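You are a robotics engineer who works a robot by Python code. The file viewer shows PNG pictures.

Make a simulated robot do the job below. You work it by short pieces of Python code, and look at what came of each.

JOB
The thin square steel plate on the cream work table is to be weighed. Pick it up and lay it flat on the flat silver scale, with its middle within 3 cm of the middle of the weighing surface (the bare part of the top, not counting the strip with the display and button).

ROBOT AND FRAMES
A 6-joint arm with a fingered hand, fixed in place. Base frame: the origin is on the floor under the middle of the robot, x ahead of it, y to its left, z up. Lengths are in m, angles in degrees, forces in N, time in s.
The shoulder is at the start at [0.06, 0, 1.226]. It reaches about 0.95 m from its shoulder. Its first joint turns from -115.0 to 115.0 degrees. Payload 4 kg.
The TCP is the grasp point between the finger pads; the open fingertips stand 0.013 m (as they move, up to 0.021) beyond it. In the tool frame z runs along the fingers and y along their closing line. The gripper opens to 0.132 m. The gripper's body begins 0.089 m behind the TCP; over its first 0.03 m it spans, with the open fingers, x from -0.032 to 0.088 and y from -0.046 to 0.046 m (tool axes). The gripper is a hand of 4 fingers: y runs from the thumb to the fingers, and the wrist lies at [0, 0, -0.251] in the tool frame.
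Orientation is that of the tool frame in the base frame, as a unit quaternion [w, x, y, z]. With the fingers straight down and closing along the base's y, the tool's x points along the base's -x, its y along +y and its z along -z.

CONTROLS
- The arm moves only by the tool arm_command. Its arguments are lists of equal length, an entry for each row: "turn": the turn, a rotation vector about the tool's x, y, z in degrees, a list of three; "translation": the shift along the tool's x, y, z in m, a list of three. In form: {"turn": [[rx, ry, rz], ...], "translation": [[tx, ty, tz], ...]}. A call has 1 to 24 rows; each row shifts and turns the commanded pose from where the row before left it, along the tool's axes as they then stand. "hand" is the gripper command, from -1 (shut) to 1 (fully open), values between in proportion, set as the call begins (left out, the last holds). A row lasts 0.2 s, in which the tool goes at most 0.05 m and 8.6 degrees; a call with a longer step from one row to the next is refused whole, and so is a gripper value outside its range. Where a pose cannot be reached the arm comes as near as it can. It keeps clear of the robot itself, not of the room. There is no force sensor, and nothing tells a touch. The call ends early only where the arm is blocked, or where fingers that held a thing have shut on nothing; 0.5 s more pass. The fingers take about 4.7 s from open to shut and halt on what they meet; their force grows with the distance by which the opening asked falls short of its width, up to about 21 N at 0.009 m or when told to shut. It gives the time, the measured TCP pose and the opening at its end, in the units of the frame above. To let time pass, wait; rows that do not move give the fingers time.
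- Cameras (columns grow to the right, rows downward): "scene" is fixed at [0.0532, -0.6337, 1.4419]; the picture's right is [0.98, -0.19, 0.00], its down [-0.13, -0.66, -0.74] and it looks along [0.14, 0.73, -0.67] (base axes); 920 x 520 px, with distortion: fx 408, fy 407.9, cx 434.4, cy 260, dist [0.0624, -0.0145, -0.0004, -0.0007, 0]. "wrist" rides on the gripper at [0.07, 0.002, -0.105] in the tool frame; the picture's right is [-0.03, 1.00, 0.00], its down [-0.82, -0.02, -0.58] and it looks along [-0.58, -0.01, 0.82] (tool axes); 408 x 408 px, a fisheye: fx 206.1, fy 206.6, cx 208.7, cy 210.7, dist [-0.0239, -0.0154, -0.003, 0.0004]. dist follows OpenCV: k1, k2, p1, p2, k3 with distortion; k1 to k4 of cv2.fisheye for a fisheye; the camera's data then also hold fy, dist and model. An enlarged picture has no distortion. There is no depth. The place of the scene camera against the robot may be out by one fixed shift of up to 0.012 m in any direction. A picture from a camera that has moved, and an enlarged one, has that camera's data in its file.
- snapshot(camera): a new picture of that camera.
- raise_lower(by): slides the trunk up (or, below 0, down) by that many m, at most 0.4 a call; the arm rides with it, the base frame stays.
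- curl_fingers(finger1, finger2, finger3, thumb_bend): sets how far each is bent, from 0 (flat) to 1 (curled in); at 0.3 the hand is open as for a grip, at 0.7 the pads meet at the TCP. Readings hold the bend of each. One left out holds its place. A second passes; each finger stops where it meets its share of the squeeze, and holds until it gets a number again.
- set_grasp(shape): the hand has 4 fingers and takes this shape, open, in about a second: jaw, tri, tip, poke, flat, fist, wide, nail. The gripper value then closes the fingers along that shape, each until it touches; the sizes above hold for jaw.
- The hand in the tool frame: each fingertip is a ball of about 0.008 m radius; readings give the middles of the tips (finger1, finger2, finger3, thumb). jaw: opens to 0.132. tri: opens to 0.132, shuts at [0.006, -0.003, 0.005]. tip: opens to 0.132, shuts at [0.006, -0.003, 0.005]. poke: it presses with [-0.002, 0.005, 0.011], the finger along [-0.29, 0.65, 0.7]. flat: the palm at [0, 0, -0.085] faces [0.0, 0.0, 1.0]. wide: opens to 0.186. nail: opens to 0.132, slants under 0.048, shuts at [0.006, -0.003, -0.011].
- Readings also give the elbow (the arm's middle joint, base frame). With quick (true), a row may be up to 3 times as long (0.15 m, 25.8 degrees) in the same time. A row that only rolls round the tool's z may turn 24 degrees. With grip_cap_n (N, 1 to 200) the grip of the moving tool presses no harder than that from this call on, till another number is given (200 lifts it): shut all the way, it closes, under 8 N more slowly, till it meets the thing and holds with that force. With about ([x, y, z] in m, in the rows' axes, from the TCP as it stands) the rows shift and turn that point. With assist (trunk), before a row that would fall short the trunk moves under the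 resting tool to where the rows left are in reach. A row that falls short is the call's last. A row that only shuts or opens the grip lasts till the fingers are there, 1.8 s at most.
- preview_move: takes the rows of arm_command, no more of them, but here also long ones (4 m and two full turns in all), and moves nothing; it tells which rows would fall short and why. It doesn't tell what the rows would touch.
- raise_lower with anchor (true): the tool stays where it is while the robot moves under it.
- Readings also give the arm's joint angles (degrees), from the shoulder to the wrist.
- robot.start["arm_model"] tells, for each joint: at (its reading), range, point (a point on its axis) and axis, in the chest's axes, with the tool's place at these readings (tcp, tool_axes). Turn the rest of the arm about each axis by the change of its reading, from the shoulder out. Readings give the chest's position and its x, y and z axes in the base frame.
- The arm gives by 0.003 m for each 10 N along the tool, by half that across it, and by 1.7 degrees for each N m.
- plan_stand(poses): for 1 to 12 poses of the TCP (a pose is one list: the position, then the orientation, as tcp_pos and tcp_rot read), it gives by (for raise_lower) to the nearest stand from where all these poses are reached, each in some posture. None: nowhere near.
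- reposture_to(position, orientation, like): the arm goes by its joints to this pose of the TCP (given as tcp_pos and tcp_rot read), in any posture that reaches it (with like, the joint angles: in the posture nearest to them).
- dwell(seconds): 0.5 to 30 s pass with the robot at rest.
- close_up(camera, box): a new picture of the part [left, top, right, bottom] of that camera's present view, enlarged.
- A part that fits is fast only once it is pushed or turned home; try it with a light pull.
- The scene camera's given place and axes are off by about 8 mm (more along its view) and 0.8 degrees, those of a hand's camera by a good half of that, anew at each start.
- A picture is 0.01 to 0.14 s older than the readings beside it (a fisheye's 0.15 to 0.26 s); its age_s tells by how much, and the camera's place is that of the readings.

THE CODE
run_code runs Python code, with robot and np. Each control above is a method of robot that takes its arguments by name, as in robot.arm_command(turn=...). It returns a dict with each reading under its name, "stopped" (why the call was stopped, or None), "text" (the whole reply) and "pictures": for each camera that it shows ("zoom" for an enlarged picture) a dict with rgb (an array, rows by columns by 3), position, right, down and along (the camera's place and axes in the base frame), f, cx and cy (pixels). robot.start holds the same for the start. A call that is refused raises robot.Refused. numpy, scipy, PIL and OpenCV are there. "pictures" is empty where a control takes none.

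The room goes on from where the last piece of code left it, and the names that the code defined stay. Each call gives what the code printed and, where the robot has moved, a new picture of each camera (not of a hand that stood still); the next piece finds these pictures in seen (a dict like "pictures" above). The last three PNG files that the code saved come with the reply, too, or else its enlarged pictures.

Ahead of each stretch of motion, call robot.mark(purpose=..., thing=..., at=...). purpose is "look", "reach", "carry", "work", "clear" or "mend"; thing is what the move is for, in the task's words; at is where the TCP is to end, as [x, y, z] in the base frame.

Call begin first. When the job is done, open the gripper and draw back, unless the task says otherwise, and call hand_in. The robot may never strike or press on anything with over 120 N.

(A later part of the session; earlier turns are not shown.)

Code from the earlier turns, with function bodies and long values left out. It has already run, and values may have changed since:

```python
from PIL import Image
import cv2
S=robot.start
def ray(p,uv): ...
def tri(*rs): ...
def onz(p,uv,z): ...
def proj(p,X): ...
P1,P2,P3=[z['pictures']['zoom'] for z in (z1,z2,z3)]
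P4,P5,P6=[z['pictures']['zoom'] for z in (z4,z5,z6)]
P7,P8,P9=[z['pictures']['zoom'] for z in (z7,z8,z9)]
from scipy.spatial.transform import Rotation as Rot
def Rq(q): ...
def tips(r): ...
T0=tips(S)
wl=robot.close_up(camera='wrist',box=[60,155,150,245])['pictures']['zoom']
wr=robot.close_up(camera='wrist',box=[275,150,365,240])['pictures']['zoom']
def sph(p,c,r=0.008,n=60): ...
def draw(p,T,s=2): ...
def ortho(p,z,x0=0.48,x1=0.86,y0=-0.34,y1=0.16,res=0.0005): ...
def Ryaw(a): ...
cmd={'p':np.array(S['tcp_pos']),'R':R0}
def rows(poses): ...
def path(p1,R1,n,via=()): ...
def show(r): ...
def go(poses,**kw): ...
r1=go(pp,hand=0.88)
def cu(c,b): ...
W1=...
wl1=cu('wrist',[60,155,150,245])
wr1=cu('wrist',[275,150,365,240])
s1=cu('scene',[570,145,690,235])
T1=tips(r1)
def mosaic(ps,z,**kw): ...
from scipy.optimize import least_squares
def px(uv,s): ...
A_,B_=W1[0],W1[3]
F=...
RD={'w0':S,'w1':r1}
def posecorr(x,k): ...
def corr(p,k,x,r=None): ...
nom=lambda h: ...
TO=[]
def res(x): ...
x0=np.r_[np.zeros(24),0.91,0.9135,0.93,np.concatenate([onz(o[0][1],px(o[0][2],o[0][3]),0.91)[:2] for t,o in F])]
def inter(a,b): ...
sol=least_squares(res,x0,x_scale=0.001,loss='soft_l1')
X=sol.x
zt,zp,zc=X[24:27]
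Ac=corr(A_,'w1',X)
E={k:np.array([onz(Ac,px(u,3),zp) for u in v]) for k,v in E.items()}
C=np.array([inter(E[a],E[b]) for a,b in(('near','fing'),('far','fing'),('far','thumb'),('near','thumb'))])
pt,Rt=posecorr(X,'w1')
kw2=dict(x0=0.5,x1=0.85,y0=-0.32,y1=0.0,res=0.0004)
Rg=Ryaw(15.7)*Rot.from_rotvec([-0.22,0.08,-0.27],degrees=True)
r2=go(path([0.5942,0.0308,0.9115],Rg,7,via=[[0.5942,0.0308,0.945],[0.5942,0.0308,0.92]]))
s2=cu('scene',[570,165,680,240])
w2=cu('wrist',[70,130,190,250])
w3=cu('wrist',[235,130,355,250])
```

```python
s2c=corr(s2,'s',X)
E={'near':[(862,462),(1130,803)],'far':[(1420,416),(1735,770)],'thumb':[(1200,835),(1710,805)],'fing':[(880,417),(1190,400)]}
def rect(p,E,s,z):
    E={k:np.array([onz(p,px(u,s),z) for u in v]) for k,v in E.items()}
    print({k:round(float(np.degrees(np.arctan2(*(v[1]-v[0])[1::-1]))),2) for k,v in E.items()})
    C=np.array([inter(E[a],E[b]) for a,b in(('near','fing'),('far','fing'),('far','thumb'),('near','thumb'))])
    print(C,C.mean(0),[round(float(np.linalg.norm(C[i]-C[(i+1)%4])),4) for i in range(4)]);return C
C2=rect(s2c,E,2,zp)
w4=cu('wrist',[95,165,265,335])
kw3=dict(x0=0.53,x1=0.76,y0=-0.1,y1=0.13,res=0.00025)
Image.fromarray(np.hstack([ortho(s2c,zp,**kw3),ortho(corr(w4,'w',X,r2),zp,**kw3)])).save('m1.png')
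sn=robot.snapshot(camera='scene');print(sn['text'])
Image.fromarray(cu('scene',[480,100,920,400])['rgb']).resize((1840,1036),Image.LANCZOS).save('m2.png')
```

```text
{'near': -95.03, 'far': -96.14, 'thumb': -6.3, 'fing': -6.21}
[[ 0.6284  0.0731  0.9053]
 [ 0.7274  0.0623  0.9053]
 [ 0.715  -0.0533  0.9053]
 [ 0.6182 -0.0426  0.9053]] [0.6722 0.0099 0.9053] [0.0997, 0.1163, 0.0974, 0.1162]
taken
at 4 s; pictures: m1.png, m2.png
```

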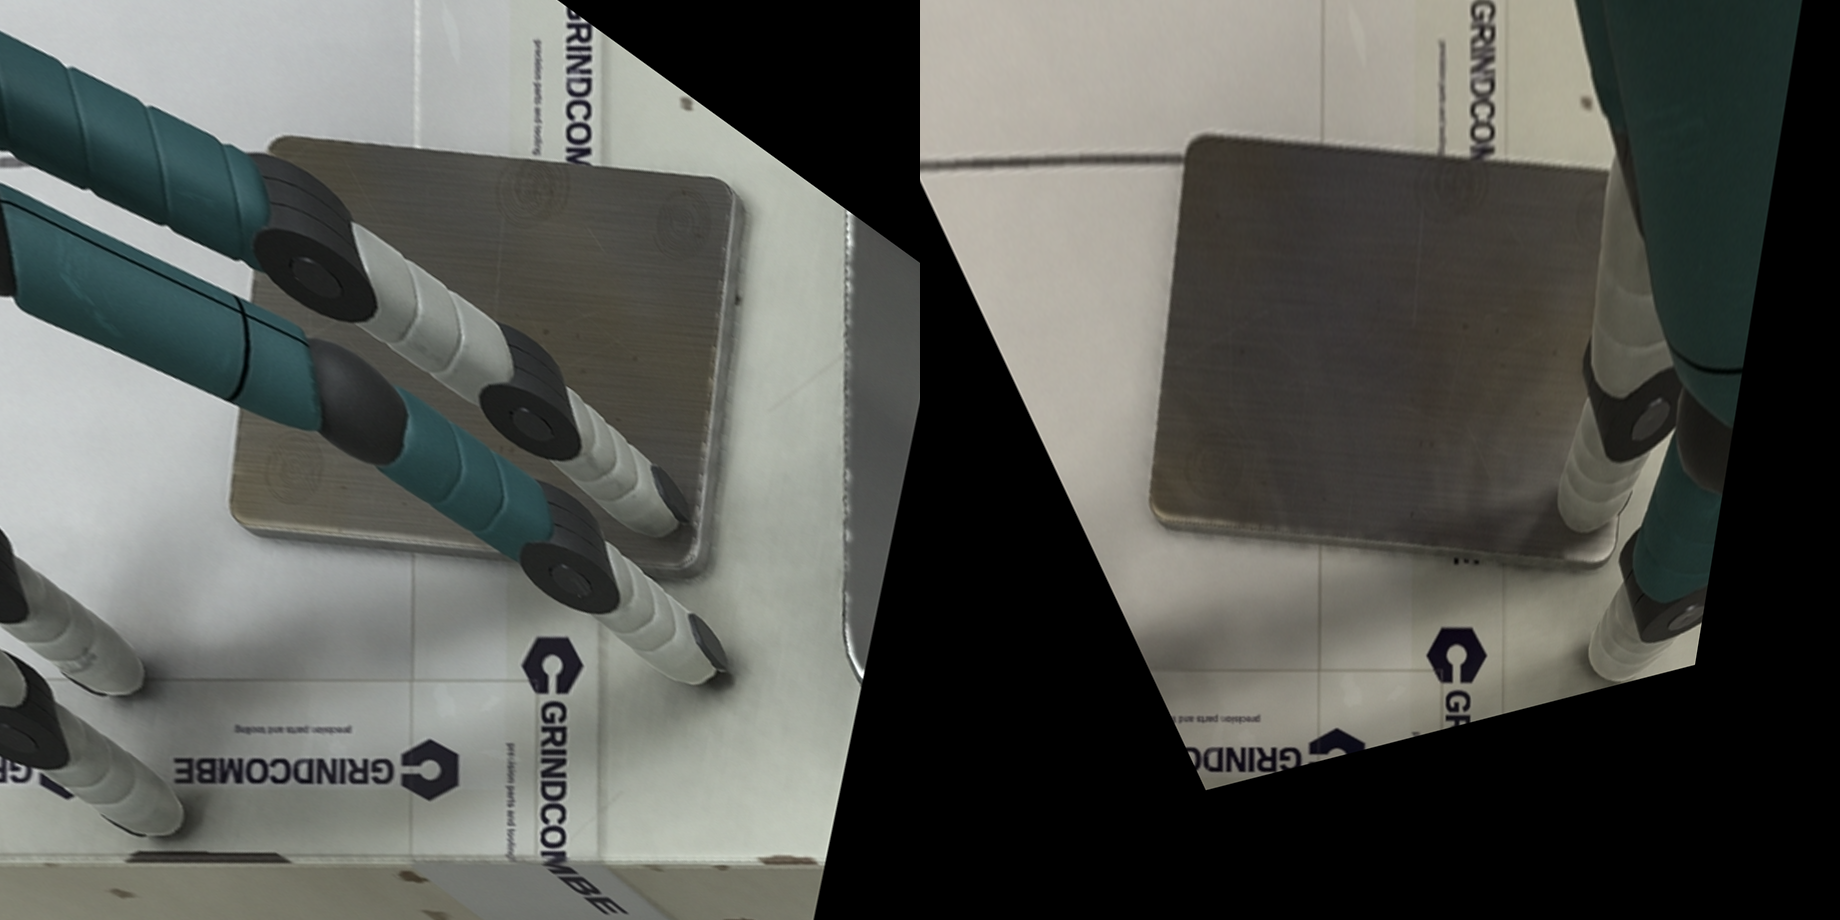

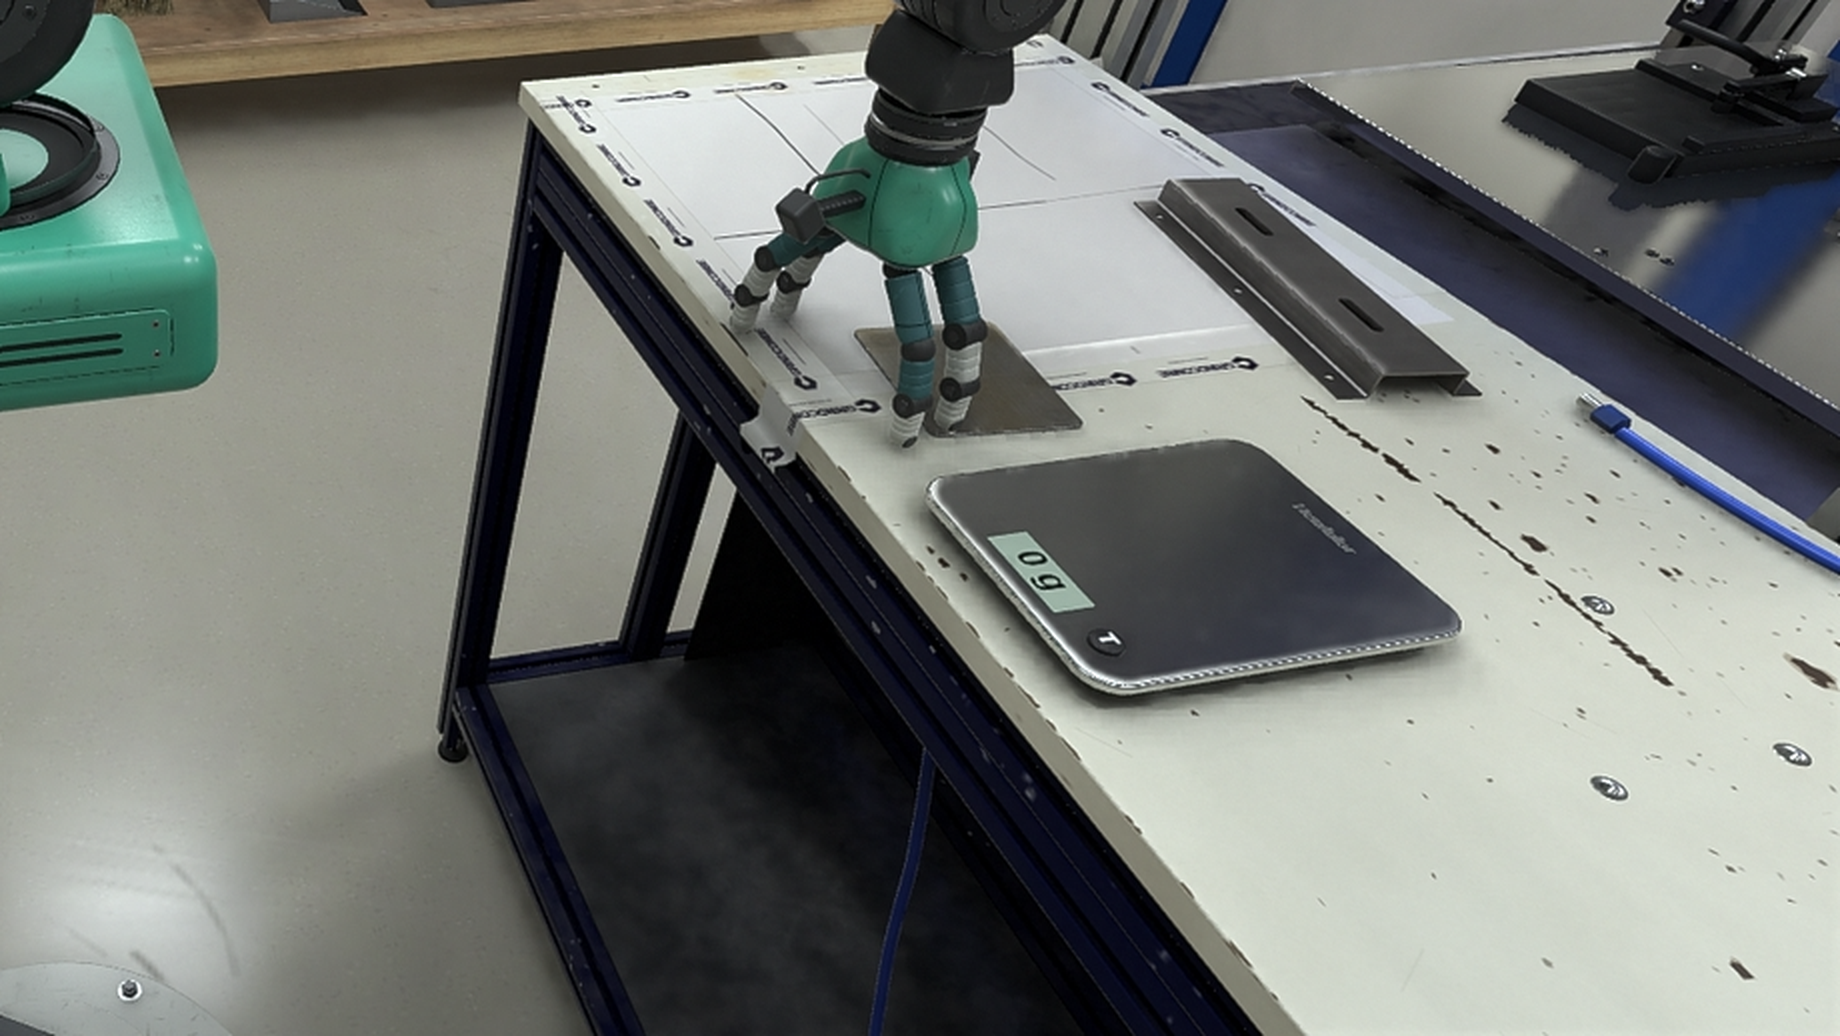

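```python
Rg=Ryaw(-5.7)*Rot.from_rotvec([-0.22,0.08,-0.2],degrees=True)
robot.mark(purpose='mend',thing='thin square steel plate',at=[0.673,0.010,0.926])
r3=go(path([0.673,0.0105,0.926],Rg,9,via=[[0.5942,0.0308,0.94],[0.60,0.03,0.95],[0.673,0.0105,0.95]]))
s3=cu('scene',[595,165,705,240]);w3=cu('wrist',[105,85,315,295])
Image.fromarray(s3['rgb']).resize((1840,1036),Image.LANCZOS).save('m1.png')
kw3=dict(x0=0.58,x1=0.76,y0=-0.09,y1=0.11,res=0.00022)
def otips(p,r,z,kw):
    im=ortho(p,z,**kw).copy()
    for t in tips(r): cv2.circle(im,(int((kw['y1']-t[1])/kw['res']),int((kw['x1']-t[0])/kw['res'])),int(0.008/kw['res']),(255,0,0),1)
    return im
Image.fromarray(np.hstack([otips(corr(s3,'s',X),r3,zp,kw3),otips(corr(w3,'w',X,r3),r3,zp,kw3)])).save('m2.png')
print(tips(r3))
```

```text
stopped None
time 6.5
tcp_pos [0.6742, 0.0091, 0.9242]
tcp_rot [0.0, 0.05, 0.999, 0.0]
width 0.1234
bend [0.33, 0.33, 0.33, 0.33]
fingertips [[0.0174, 0.0703, 0.005], [-0.0178, 0.0699, 0.0054], [-0.0179, -0.0688, 0.0059], [0.0173, -0.0698, 0.0047]]
cmd [0.673  0.0105 0.926 ] rot err [ 0.22   -0.0801  0.2305]
[[ 0.6639  0.0808  0.9192]
 [ 0.6989  0.0769  0.9188]
 [ 0.6851 -0.0611  0.9183]
 [ 0.65   -0.0586  0.9195]]
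at 7 s; pictures: scene, wrist, m1.png, m2.png
```

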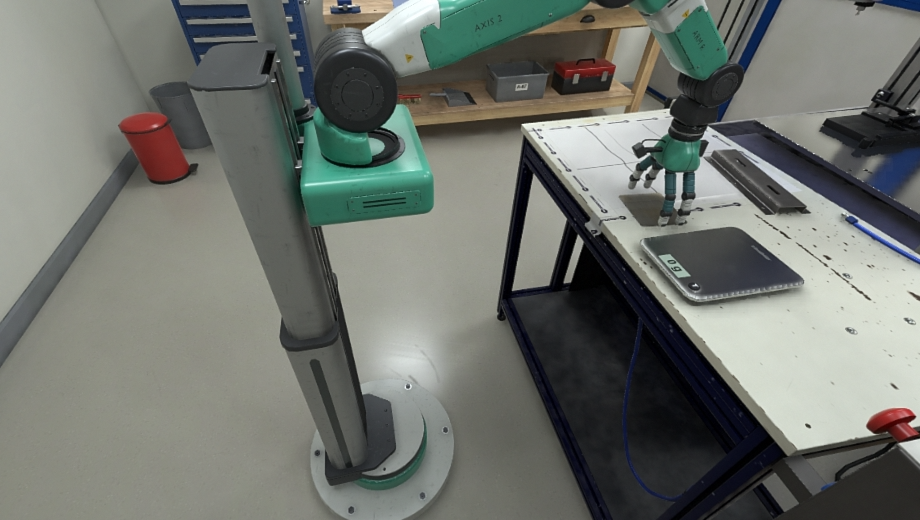

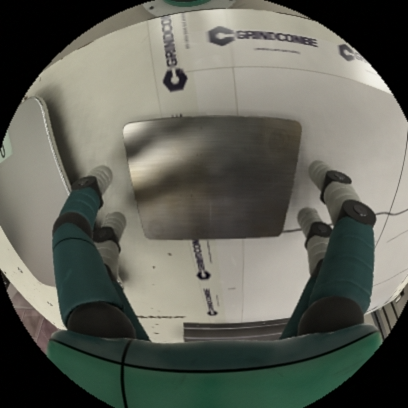

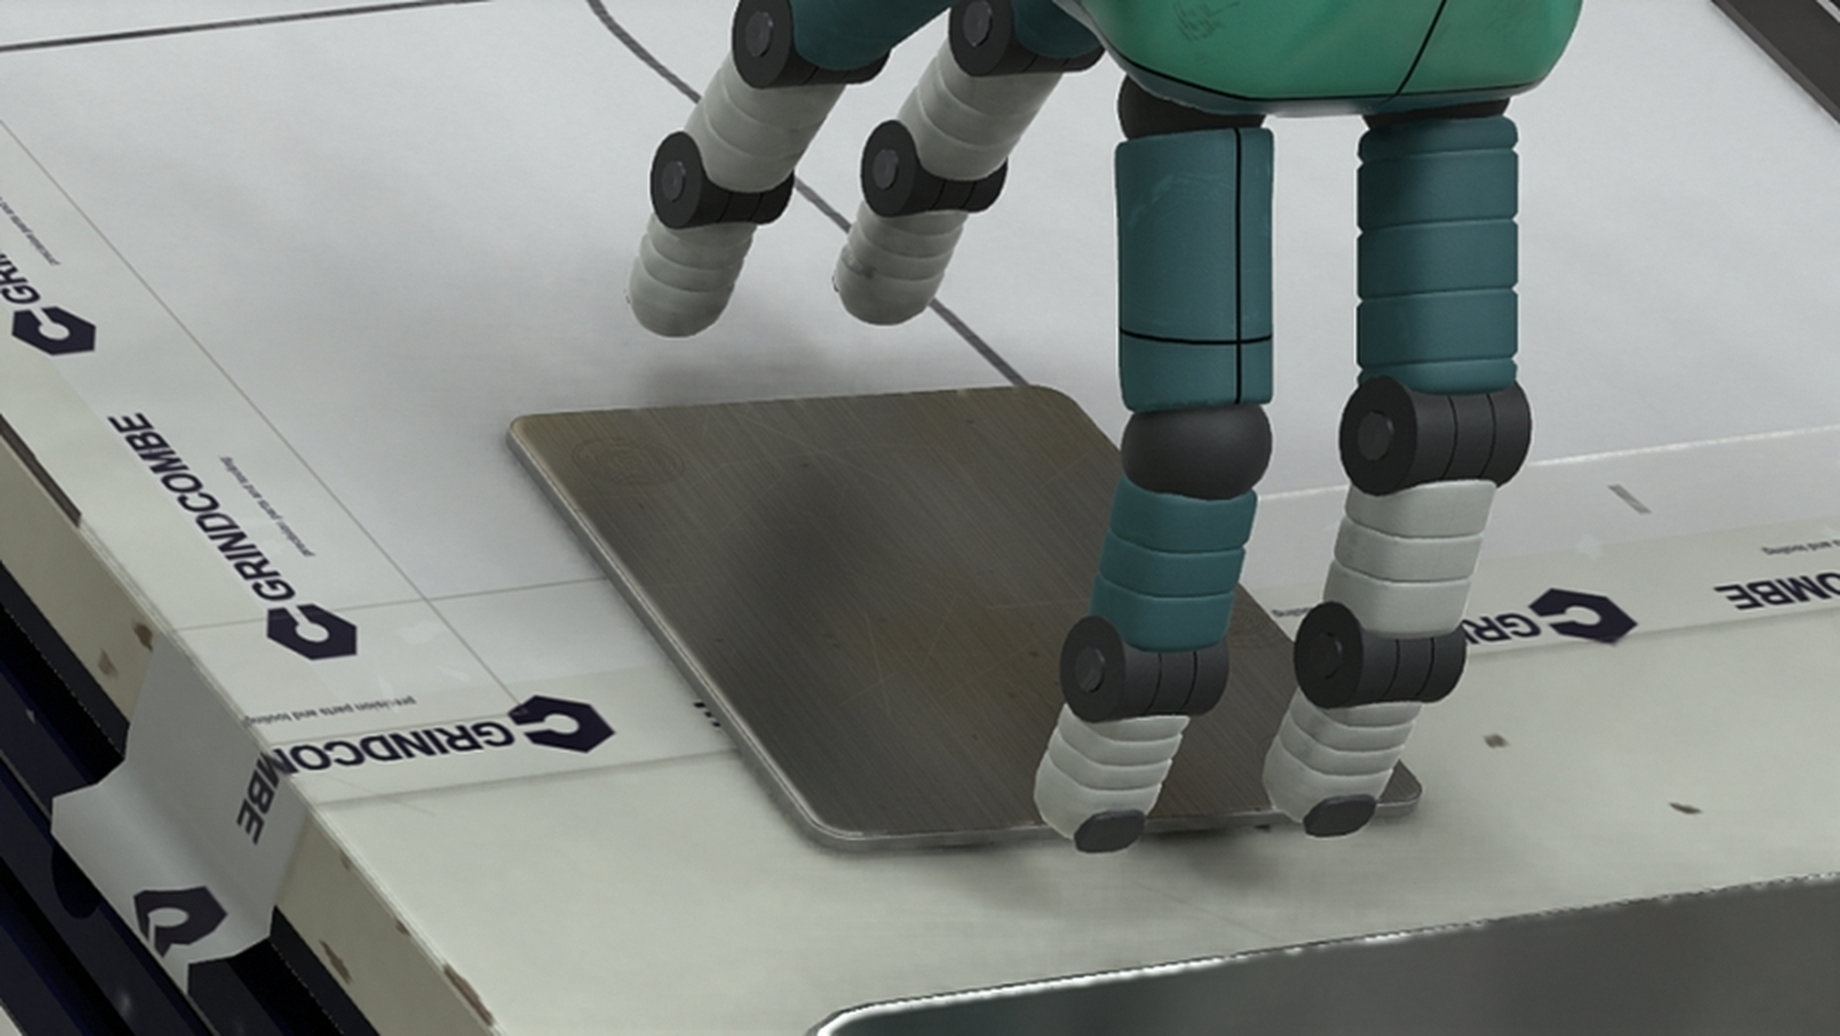

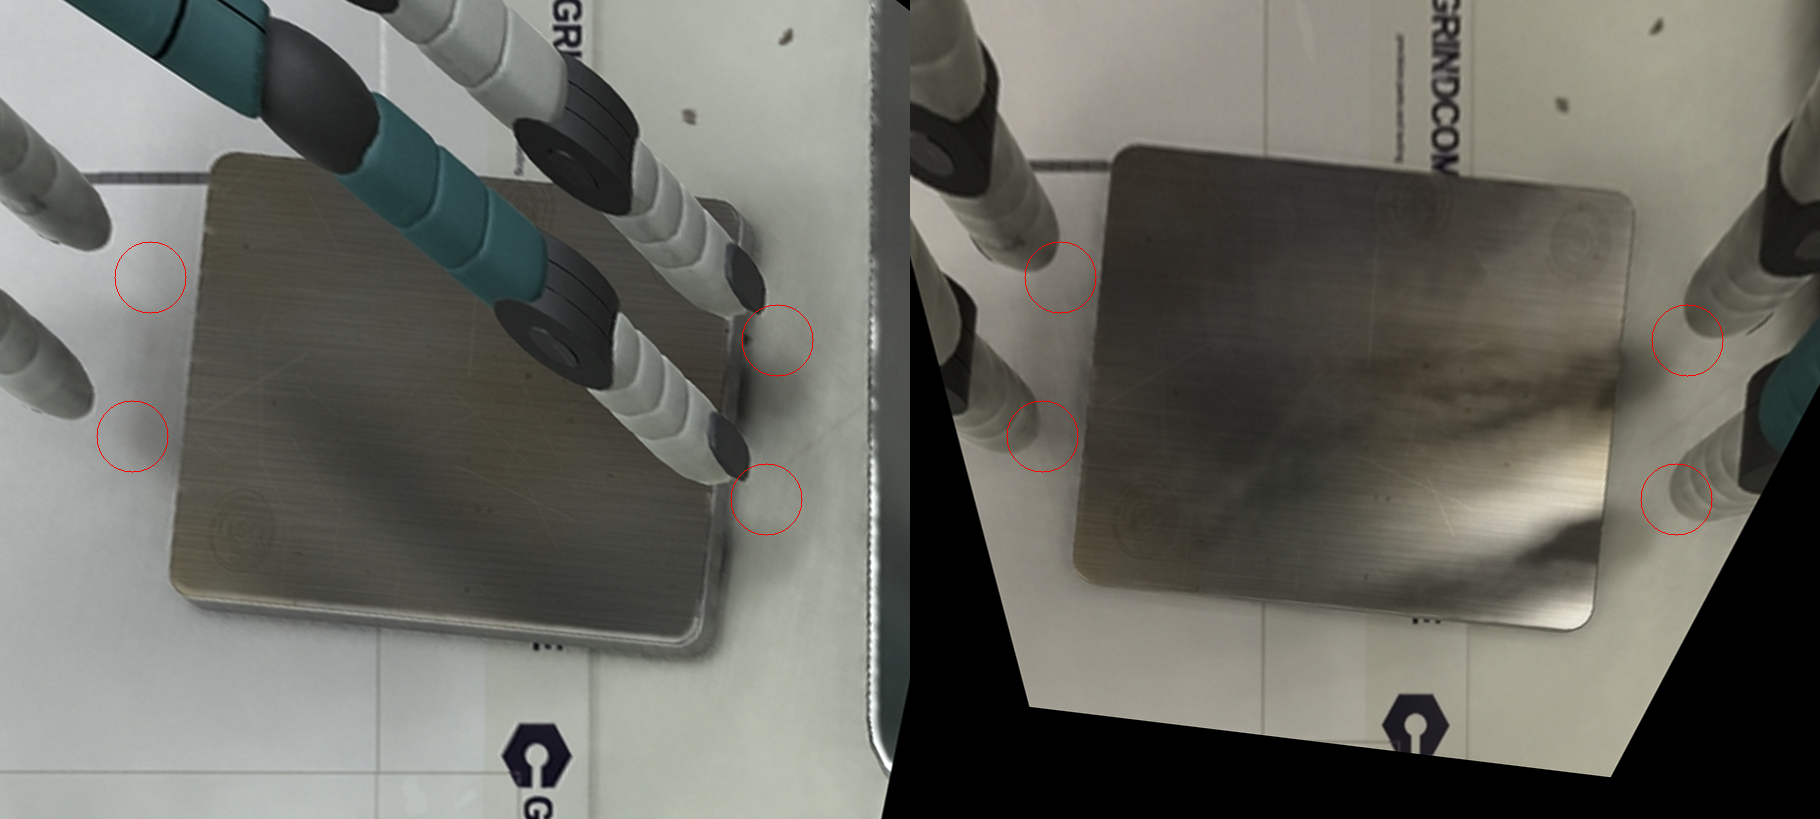

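```python
robot.mark(purpose='reach',thing='thin square steel plate',at=[0.674,0.0117,0.914])
r4=go(path([0.6728,0.0132,0.9112],Rg,4,via=[[0.6728,0.0132,0.921]]))
s4=cu('scene',[595,165,705,240]);w4=cu('wrist',[95,75,325,305])
Image.fromarray(s4['rgb']).resize((1840,1036),Image.LANCZOS).save('m1.png')
Image.fromarray(np.hstack([otips(corr(s4,'s',X),r4,zp,kw3),otips(corr(w4,'w',X,r4),r4,zp,kw3)])).save('m2.png')
print(tips(r4))
```

```text
stopped None
time 7.6
tcp_pos [0.6736, 0.0118, 0.9131]
tcp_rot [0.001, 0.049, 0.999, -0.001]
width 0.1233
bend [0.32, 0.32, 0.33, 0.33]
fingertips [[0.0174, 0.0703, 0.005], [-0.0178, 0.0699, 0.0054], [-0.0181, -0.0695, 0.0051], [0.0173, -0.0698, 0.0047]]
cmd [0.6728 0.0132 0.9112] rot err [ 0.329  -0.1998  0.116 ]
[[ 0.6632  0.0835  0.9079]
 [ 0.6982  0.0796  0.9076]
 [ 0.6848 -0.0591  0.9082]
 [ 0.6496 -0.056   0.9085]]
at 8 s; pictures: scene, wrist, m1.png, m2.png
```

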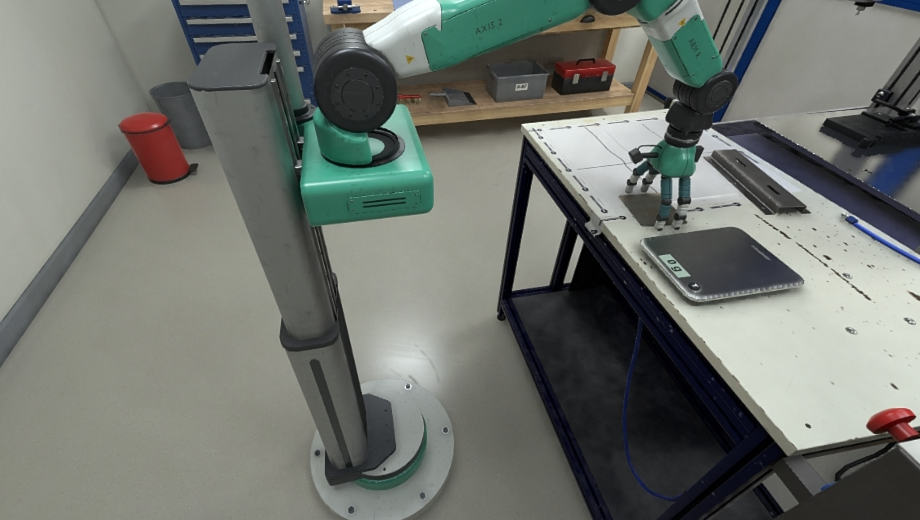

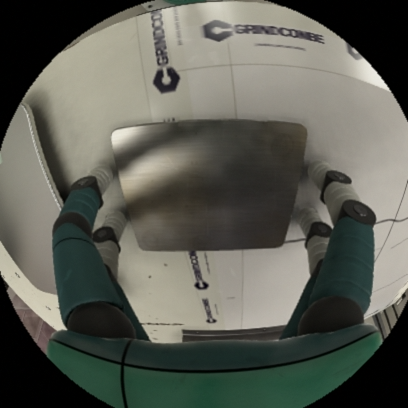

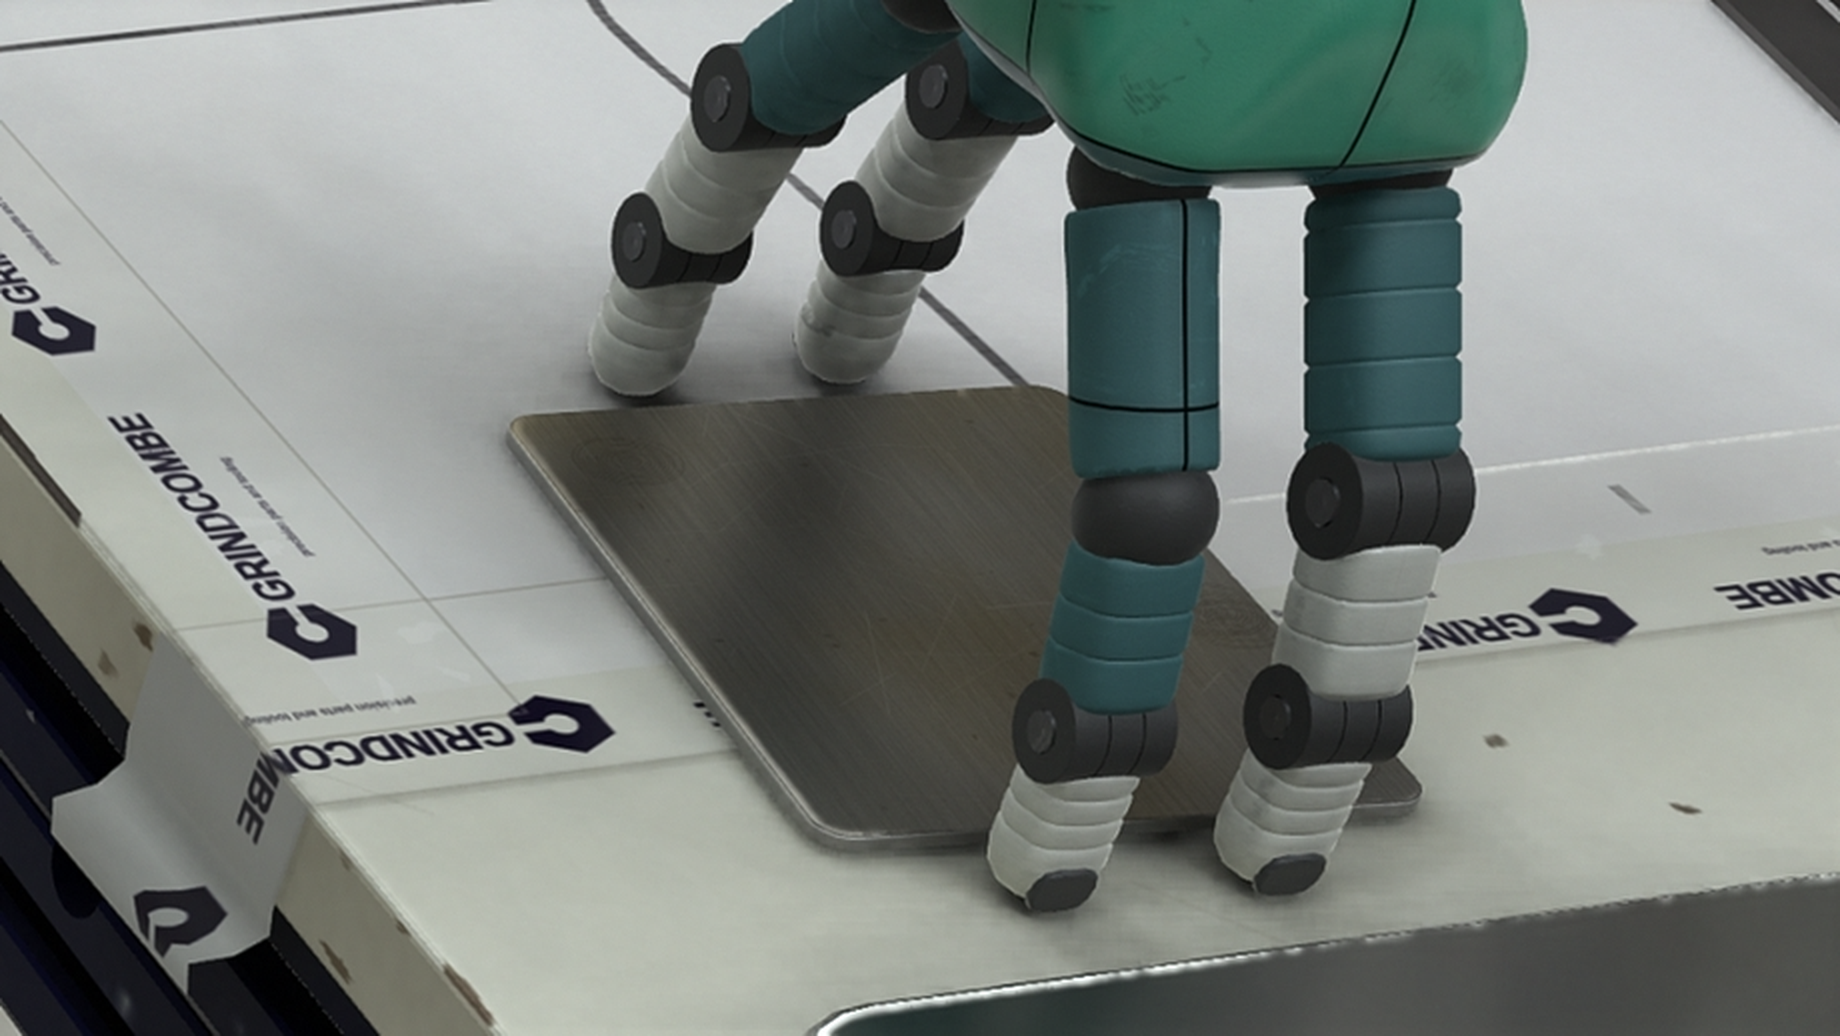

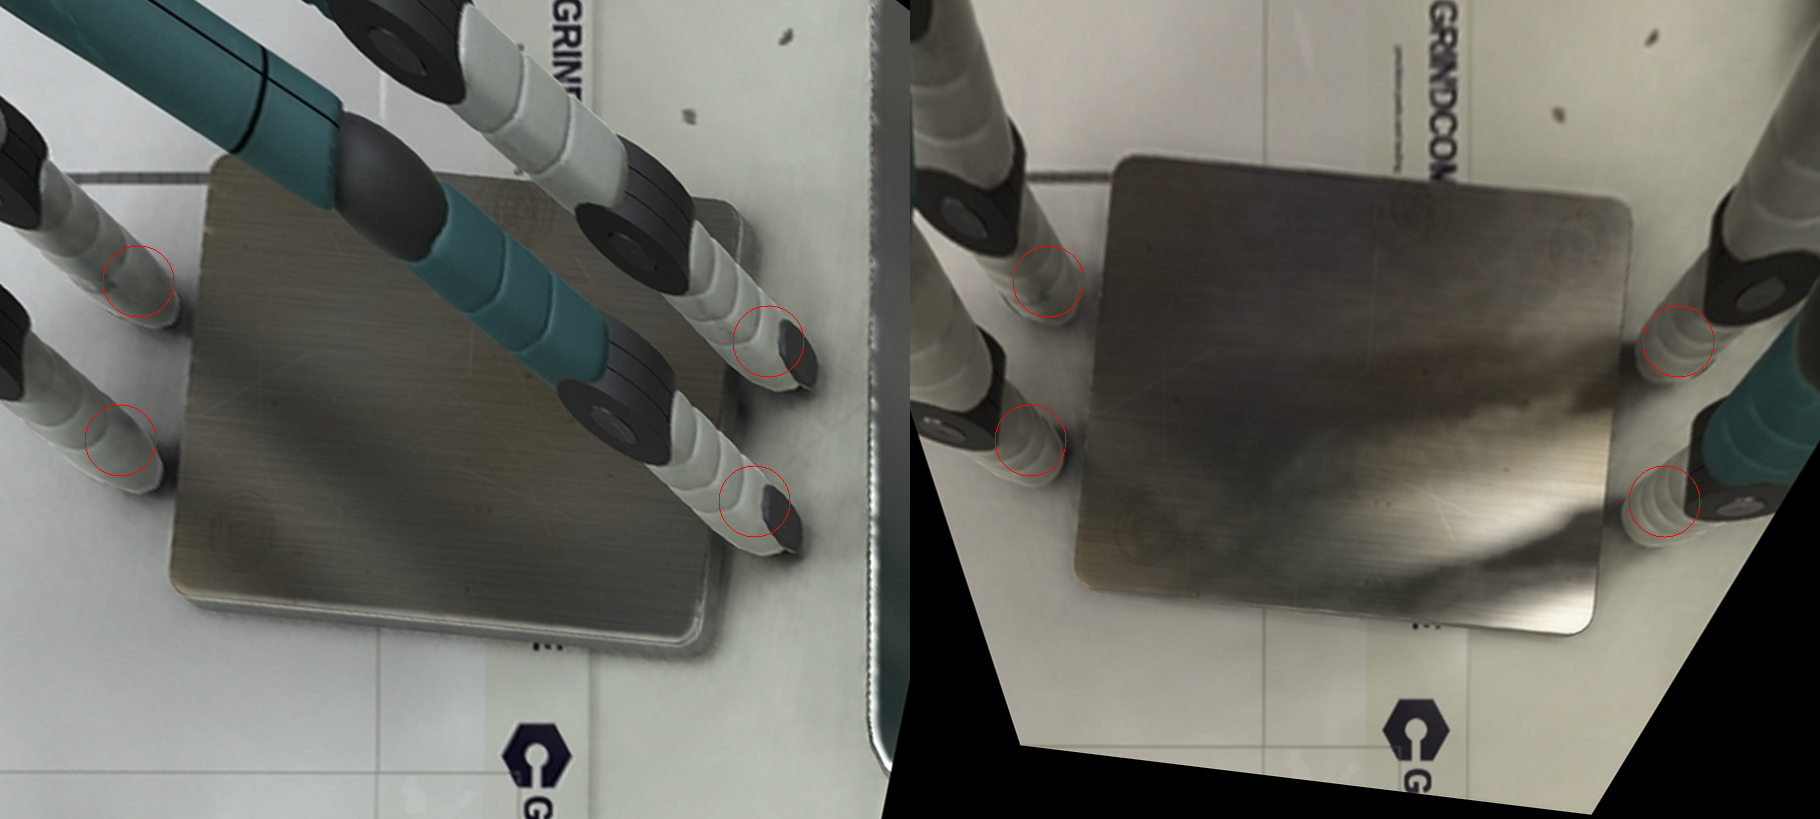

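```python
robot.mark(purpose='reach',thing='thin square steel plate',at=[0.674,0.0117,0.913])
r5=go([(cmd['p'],cmd['R'])],hand=-1)
print(r5['text'])
s5=cu('scene',[595,165,705,240]);w5=cu('wrist',[95,75,325,305])
Image.fromarray(s5['rgb']).resize((1840,1036),Image.LANCZOS).save('m1.png')
Image.fromarray(w5['rgb']).resize((1224,1224),Image.LANCZOS).save('m2.png')
print(tips(r5))
```

```text
stopped None
time 9.2
tcp_pos [0.6739, 0.0133, 0.9161]
tcp_rot [0.001, 0.048, 0.999, 0.001]
width 0.1006
bend [0.42, 0.42, 0.4, 0.39]
fingertips [[0.0183, 0.0546, 0.0059], [-0.0177, 0.0543, 0.0057], [-0.0184, -0.0568, 0.0067], [0.0184, -0.0563, 0.0058]]
cmd [0.6728 0.0132 0.9112] rot err [ 0.1002 -0.1886  0.0014]
time: 9.2
tcp_pos: [0.6739, 0.0133, 0.9161]
tcp_rot: [0.001, 0.048, 0.999, 0.001]
width: 0.1006
shape: jaw
bend: [0.42, 0.42, 0.4, 0.39]
fingertips: [[0.0183, 0.0546, 0.0059], [-0.0177, 0.0543, 0.0057], [-0.0184, -0.0568, 0.0067], [0.0184, -0.0563, 0.0058]]
joint angles: [-1.1, 66.5, 0.0, 67.4, 0.3, 46.1, -83.5]
elbow: [0.4286, 0.0062, 1.3457]
joints allow a turn about the tool's z of: [250.0, -90.0]
trunk travel left (down, up): [-0.933, 0.057]
chest position: [-0.0007, 0.0004, 1.2257]
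chest axes: [[1.0, 0.0, 0.0009], [0.0, 1.0, -0.0002], [-0.0009, 0.0002, 1.0]]
[[ 0.6609  0.0694  0.9103]
 [ 0.6967  0.0657  0.9105]
 [ 0.6868 -0.045   0.9093]
 [ 0.6502 -0.041   0.9101]]
at 9 s; pictures: scene, wrist, m1.png, m2.png
```

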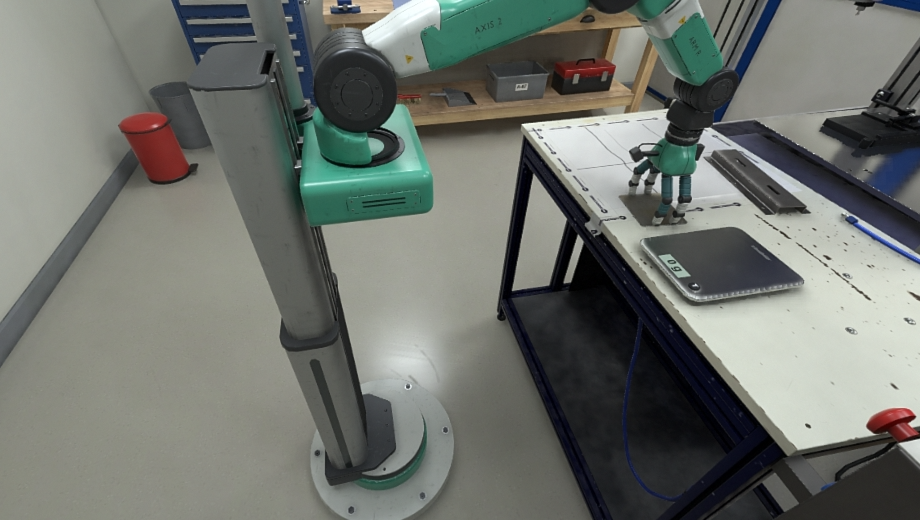

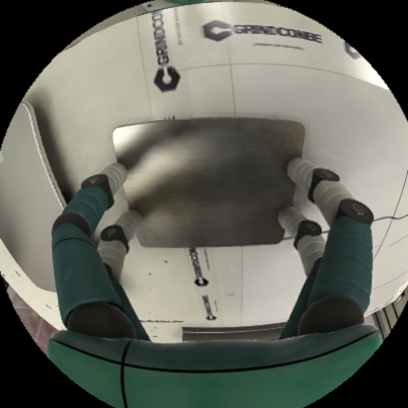

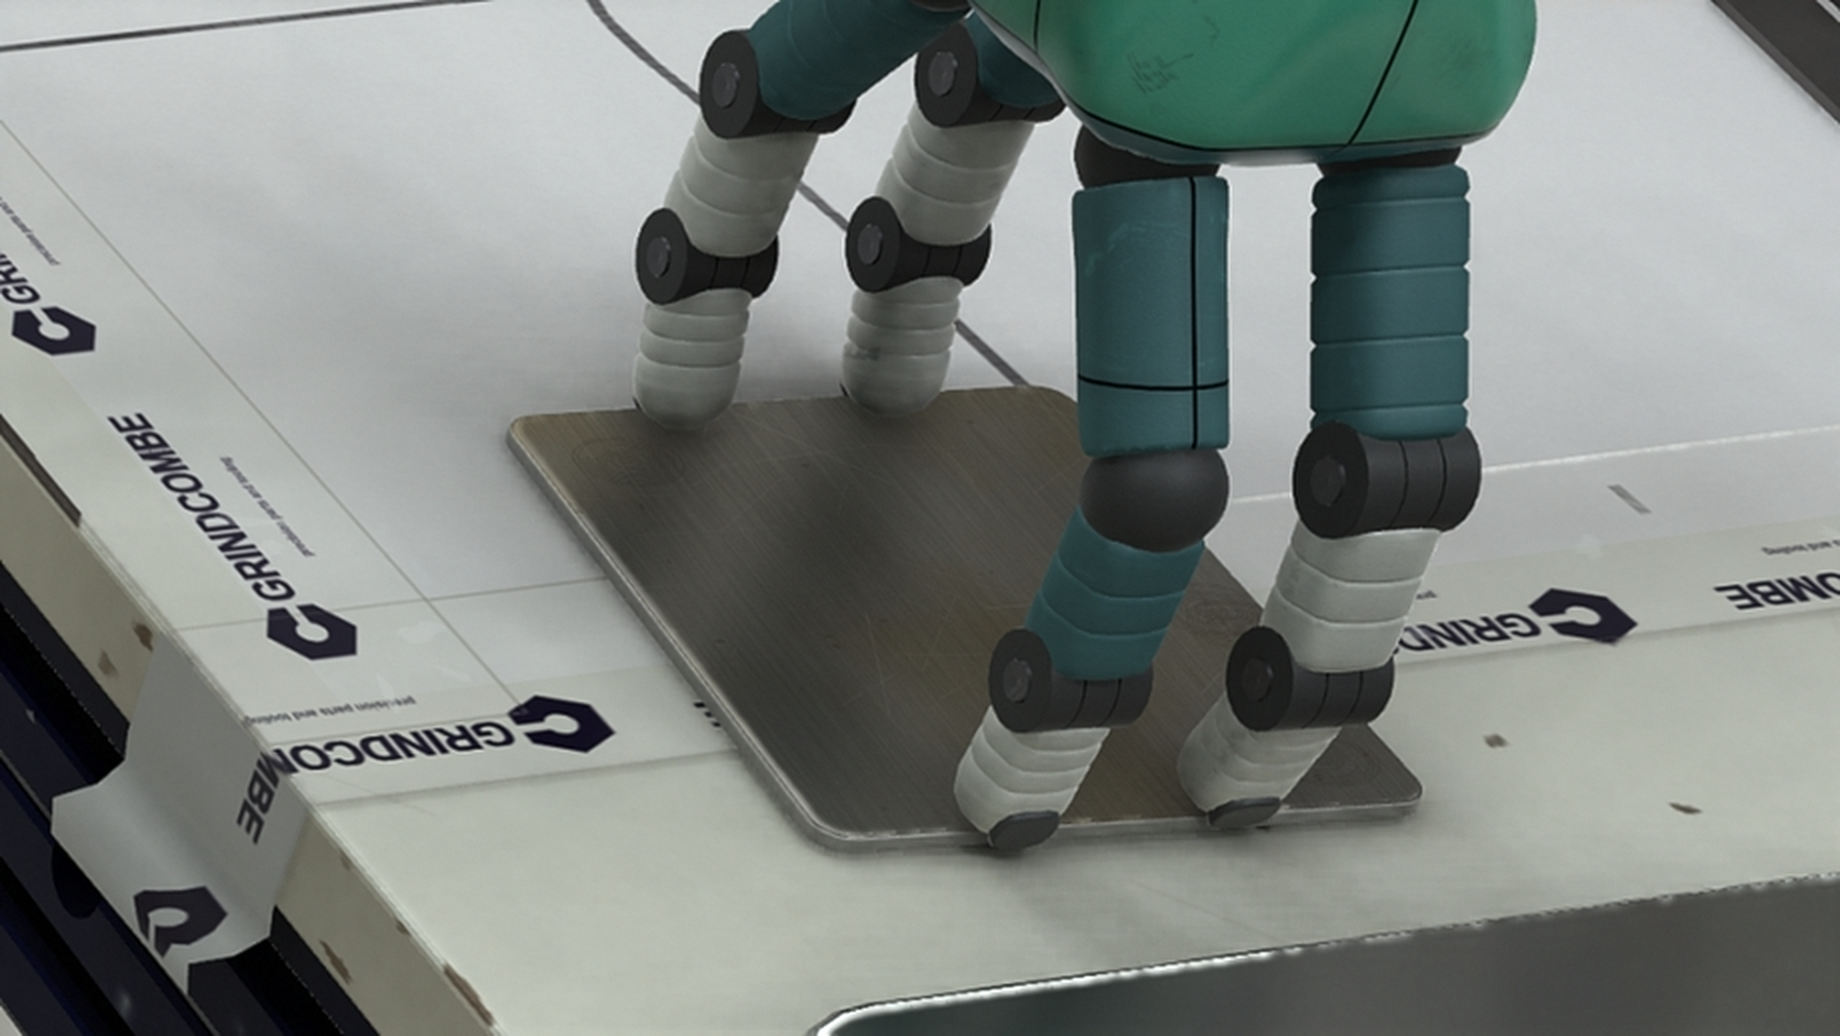

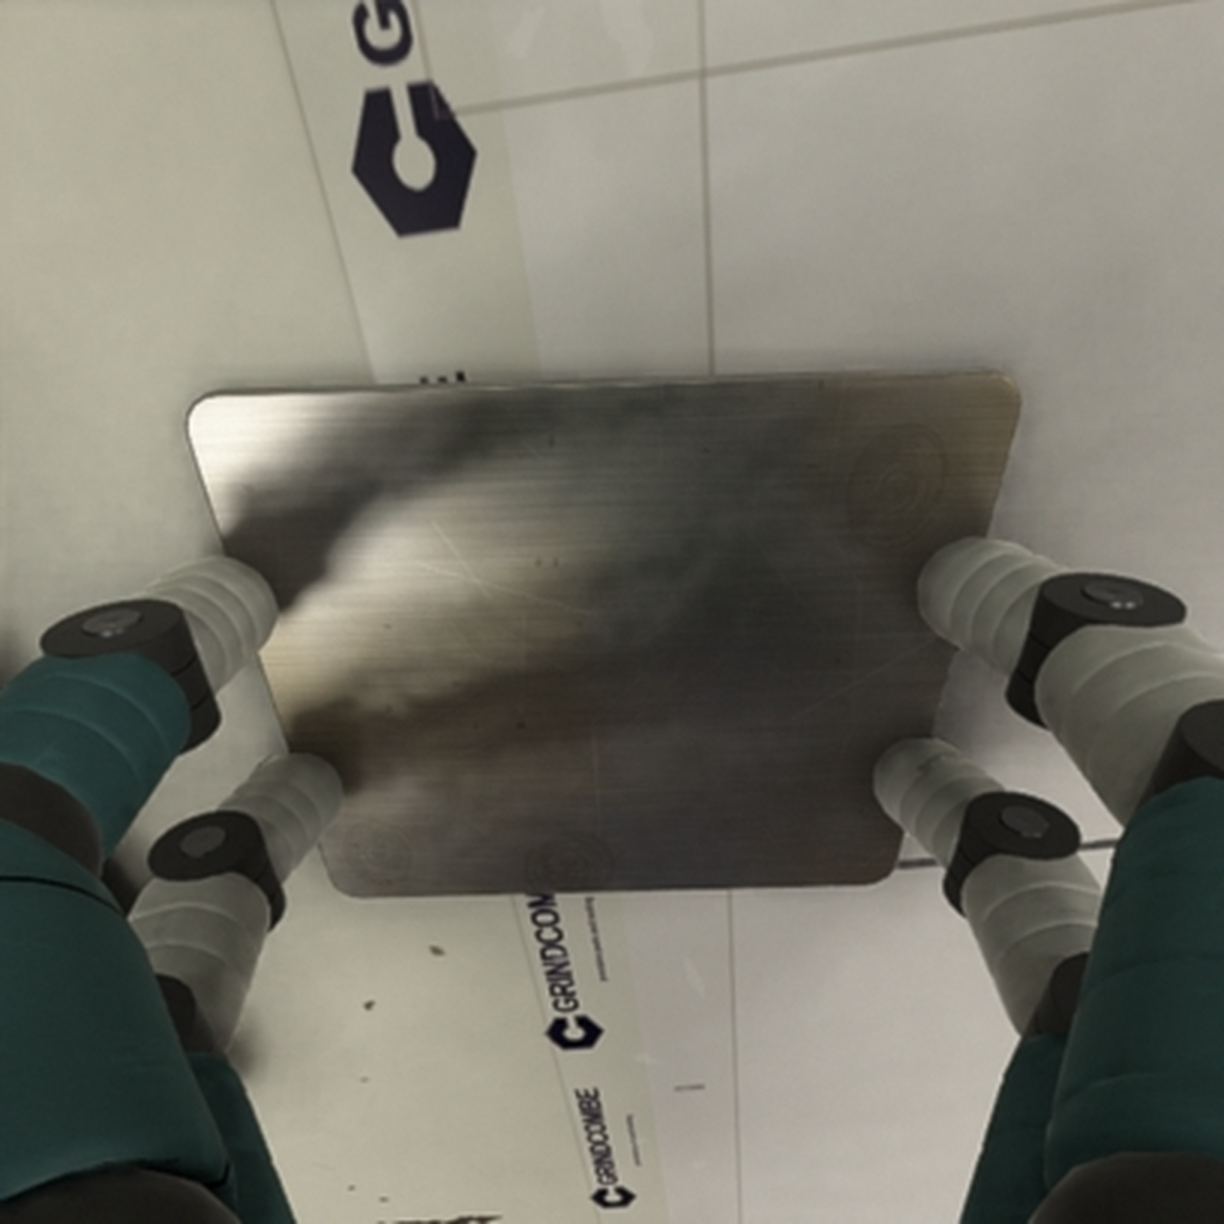

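```python
Rd=Ryaw(-90)*Rot.from_rotvec([0,0,-0.2],degrees=True)
pp=path([0.574,0.018,0.9122],Rd,16)
print(robot.preview_move(**rows(pp))['text'])
robot.mark(purpose='work',thing='thin square steel plate',at=[0.555,0.018,0.916])
r6=go(pp,hand=0.36)
s6=cu('scene',[550,165,680,250]);w6=cu('wrist',[95,75,325,305])
Image.fromarray(s6['rgb']).resize((1840,1036),Image.LANCZOS).save('m1.png')
kw3=dict(x0=0.48,x1=0.70,y0=-0.08,y1=0.12,res=0.00022)
Image.fromarray(np.hstack([otips(corr(s6,'s',X),r6,zp,kw3),otips(corr(w6,'w',X,r6),r6,zp,kw3)])).save('m2.png')
print(tips(r6))
```

```text
every row is in reach
fingertips at the last pose, as now bent (base frame): [[0.629, 0.035, 0.906], [0.629, -0.001, 0.906], [0.518, -0.001, 0.906], [0.518, 0.035, 0.906]]
stopped None
time 12.7
tcp_pos [0.577, 0.0163, 0.9167]
tcp_rot [0.001, 0.703, 0.711, 0.001]
width 0.0966
bend [0.42, 0.42, 0.4, 0.43]
fingertips [[0.0177, 0.0536, 0.0069], [-0.0177, 0.0543, 0.0057], [-0.0178, -0.0578, 0.0068], [0.0186, -0.0552, 0.0063]]
cmd [0.574  0.018  0.9122] rot err [-0.1621 -0.0003 -0.4483]
[[ 0.6304  0.0346  0.91  ]
 [ 0.6315 -0.0008  0.9112]
 [ 0.5194 -0.0022  0.9097]
 [ 0.5216  0.0343  0.9102]]
at 13 s; pictures: scene, wrist, m1.png, m2.png
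```

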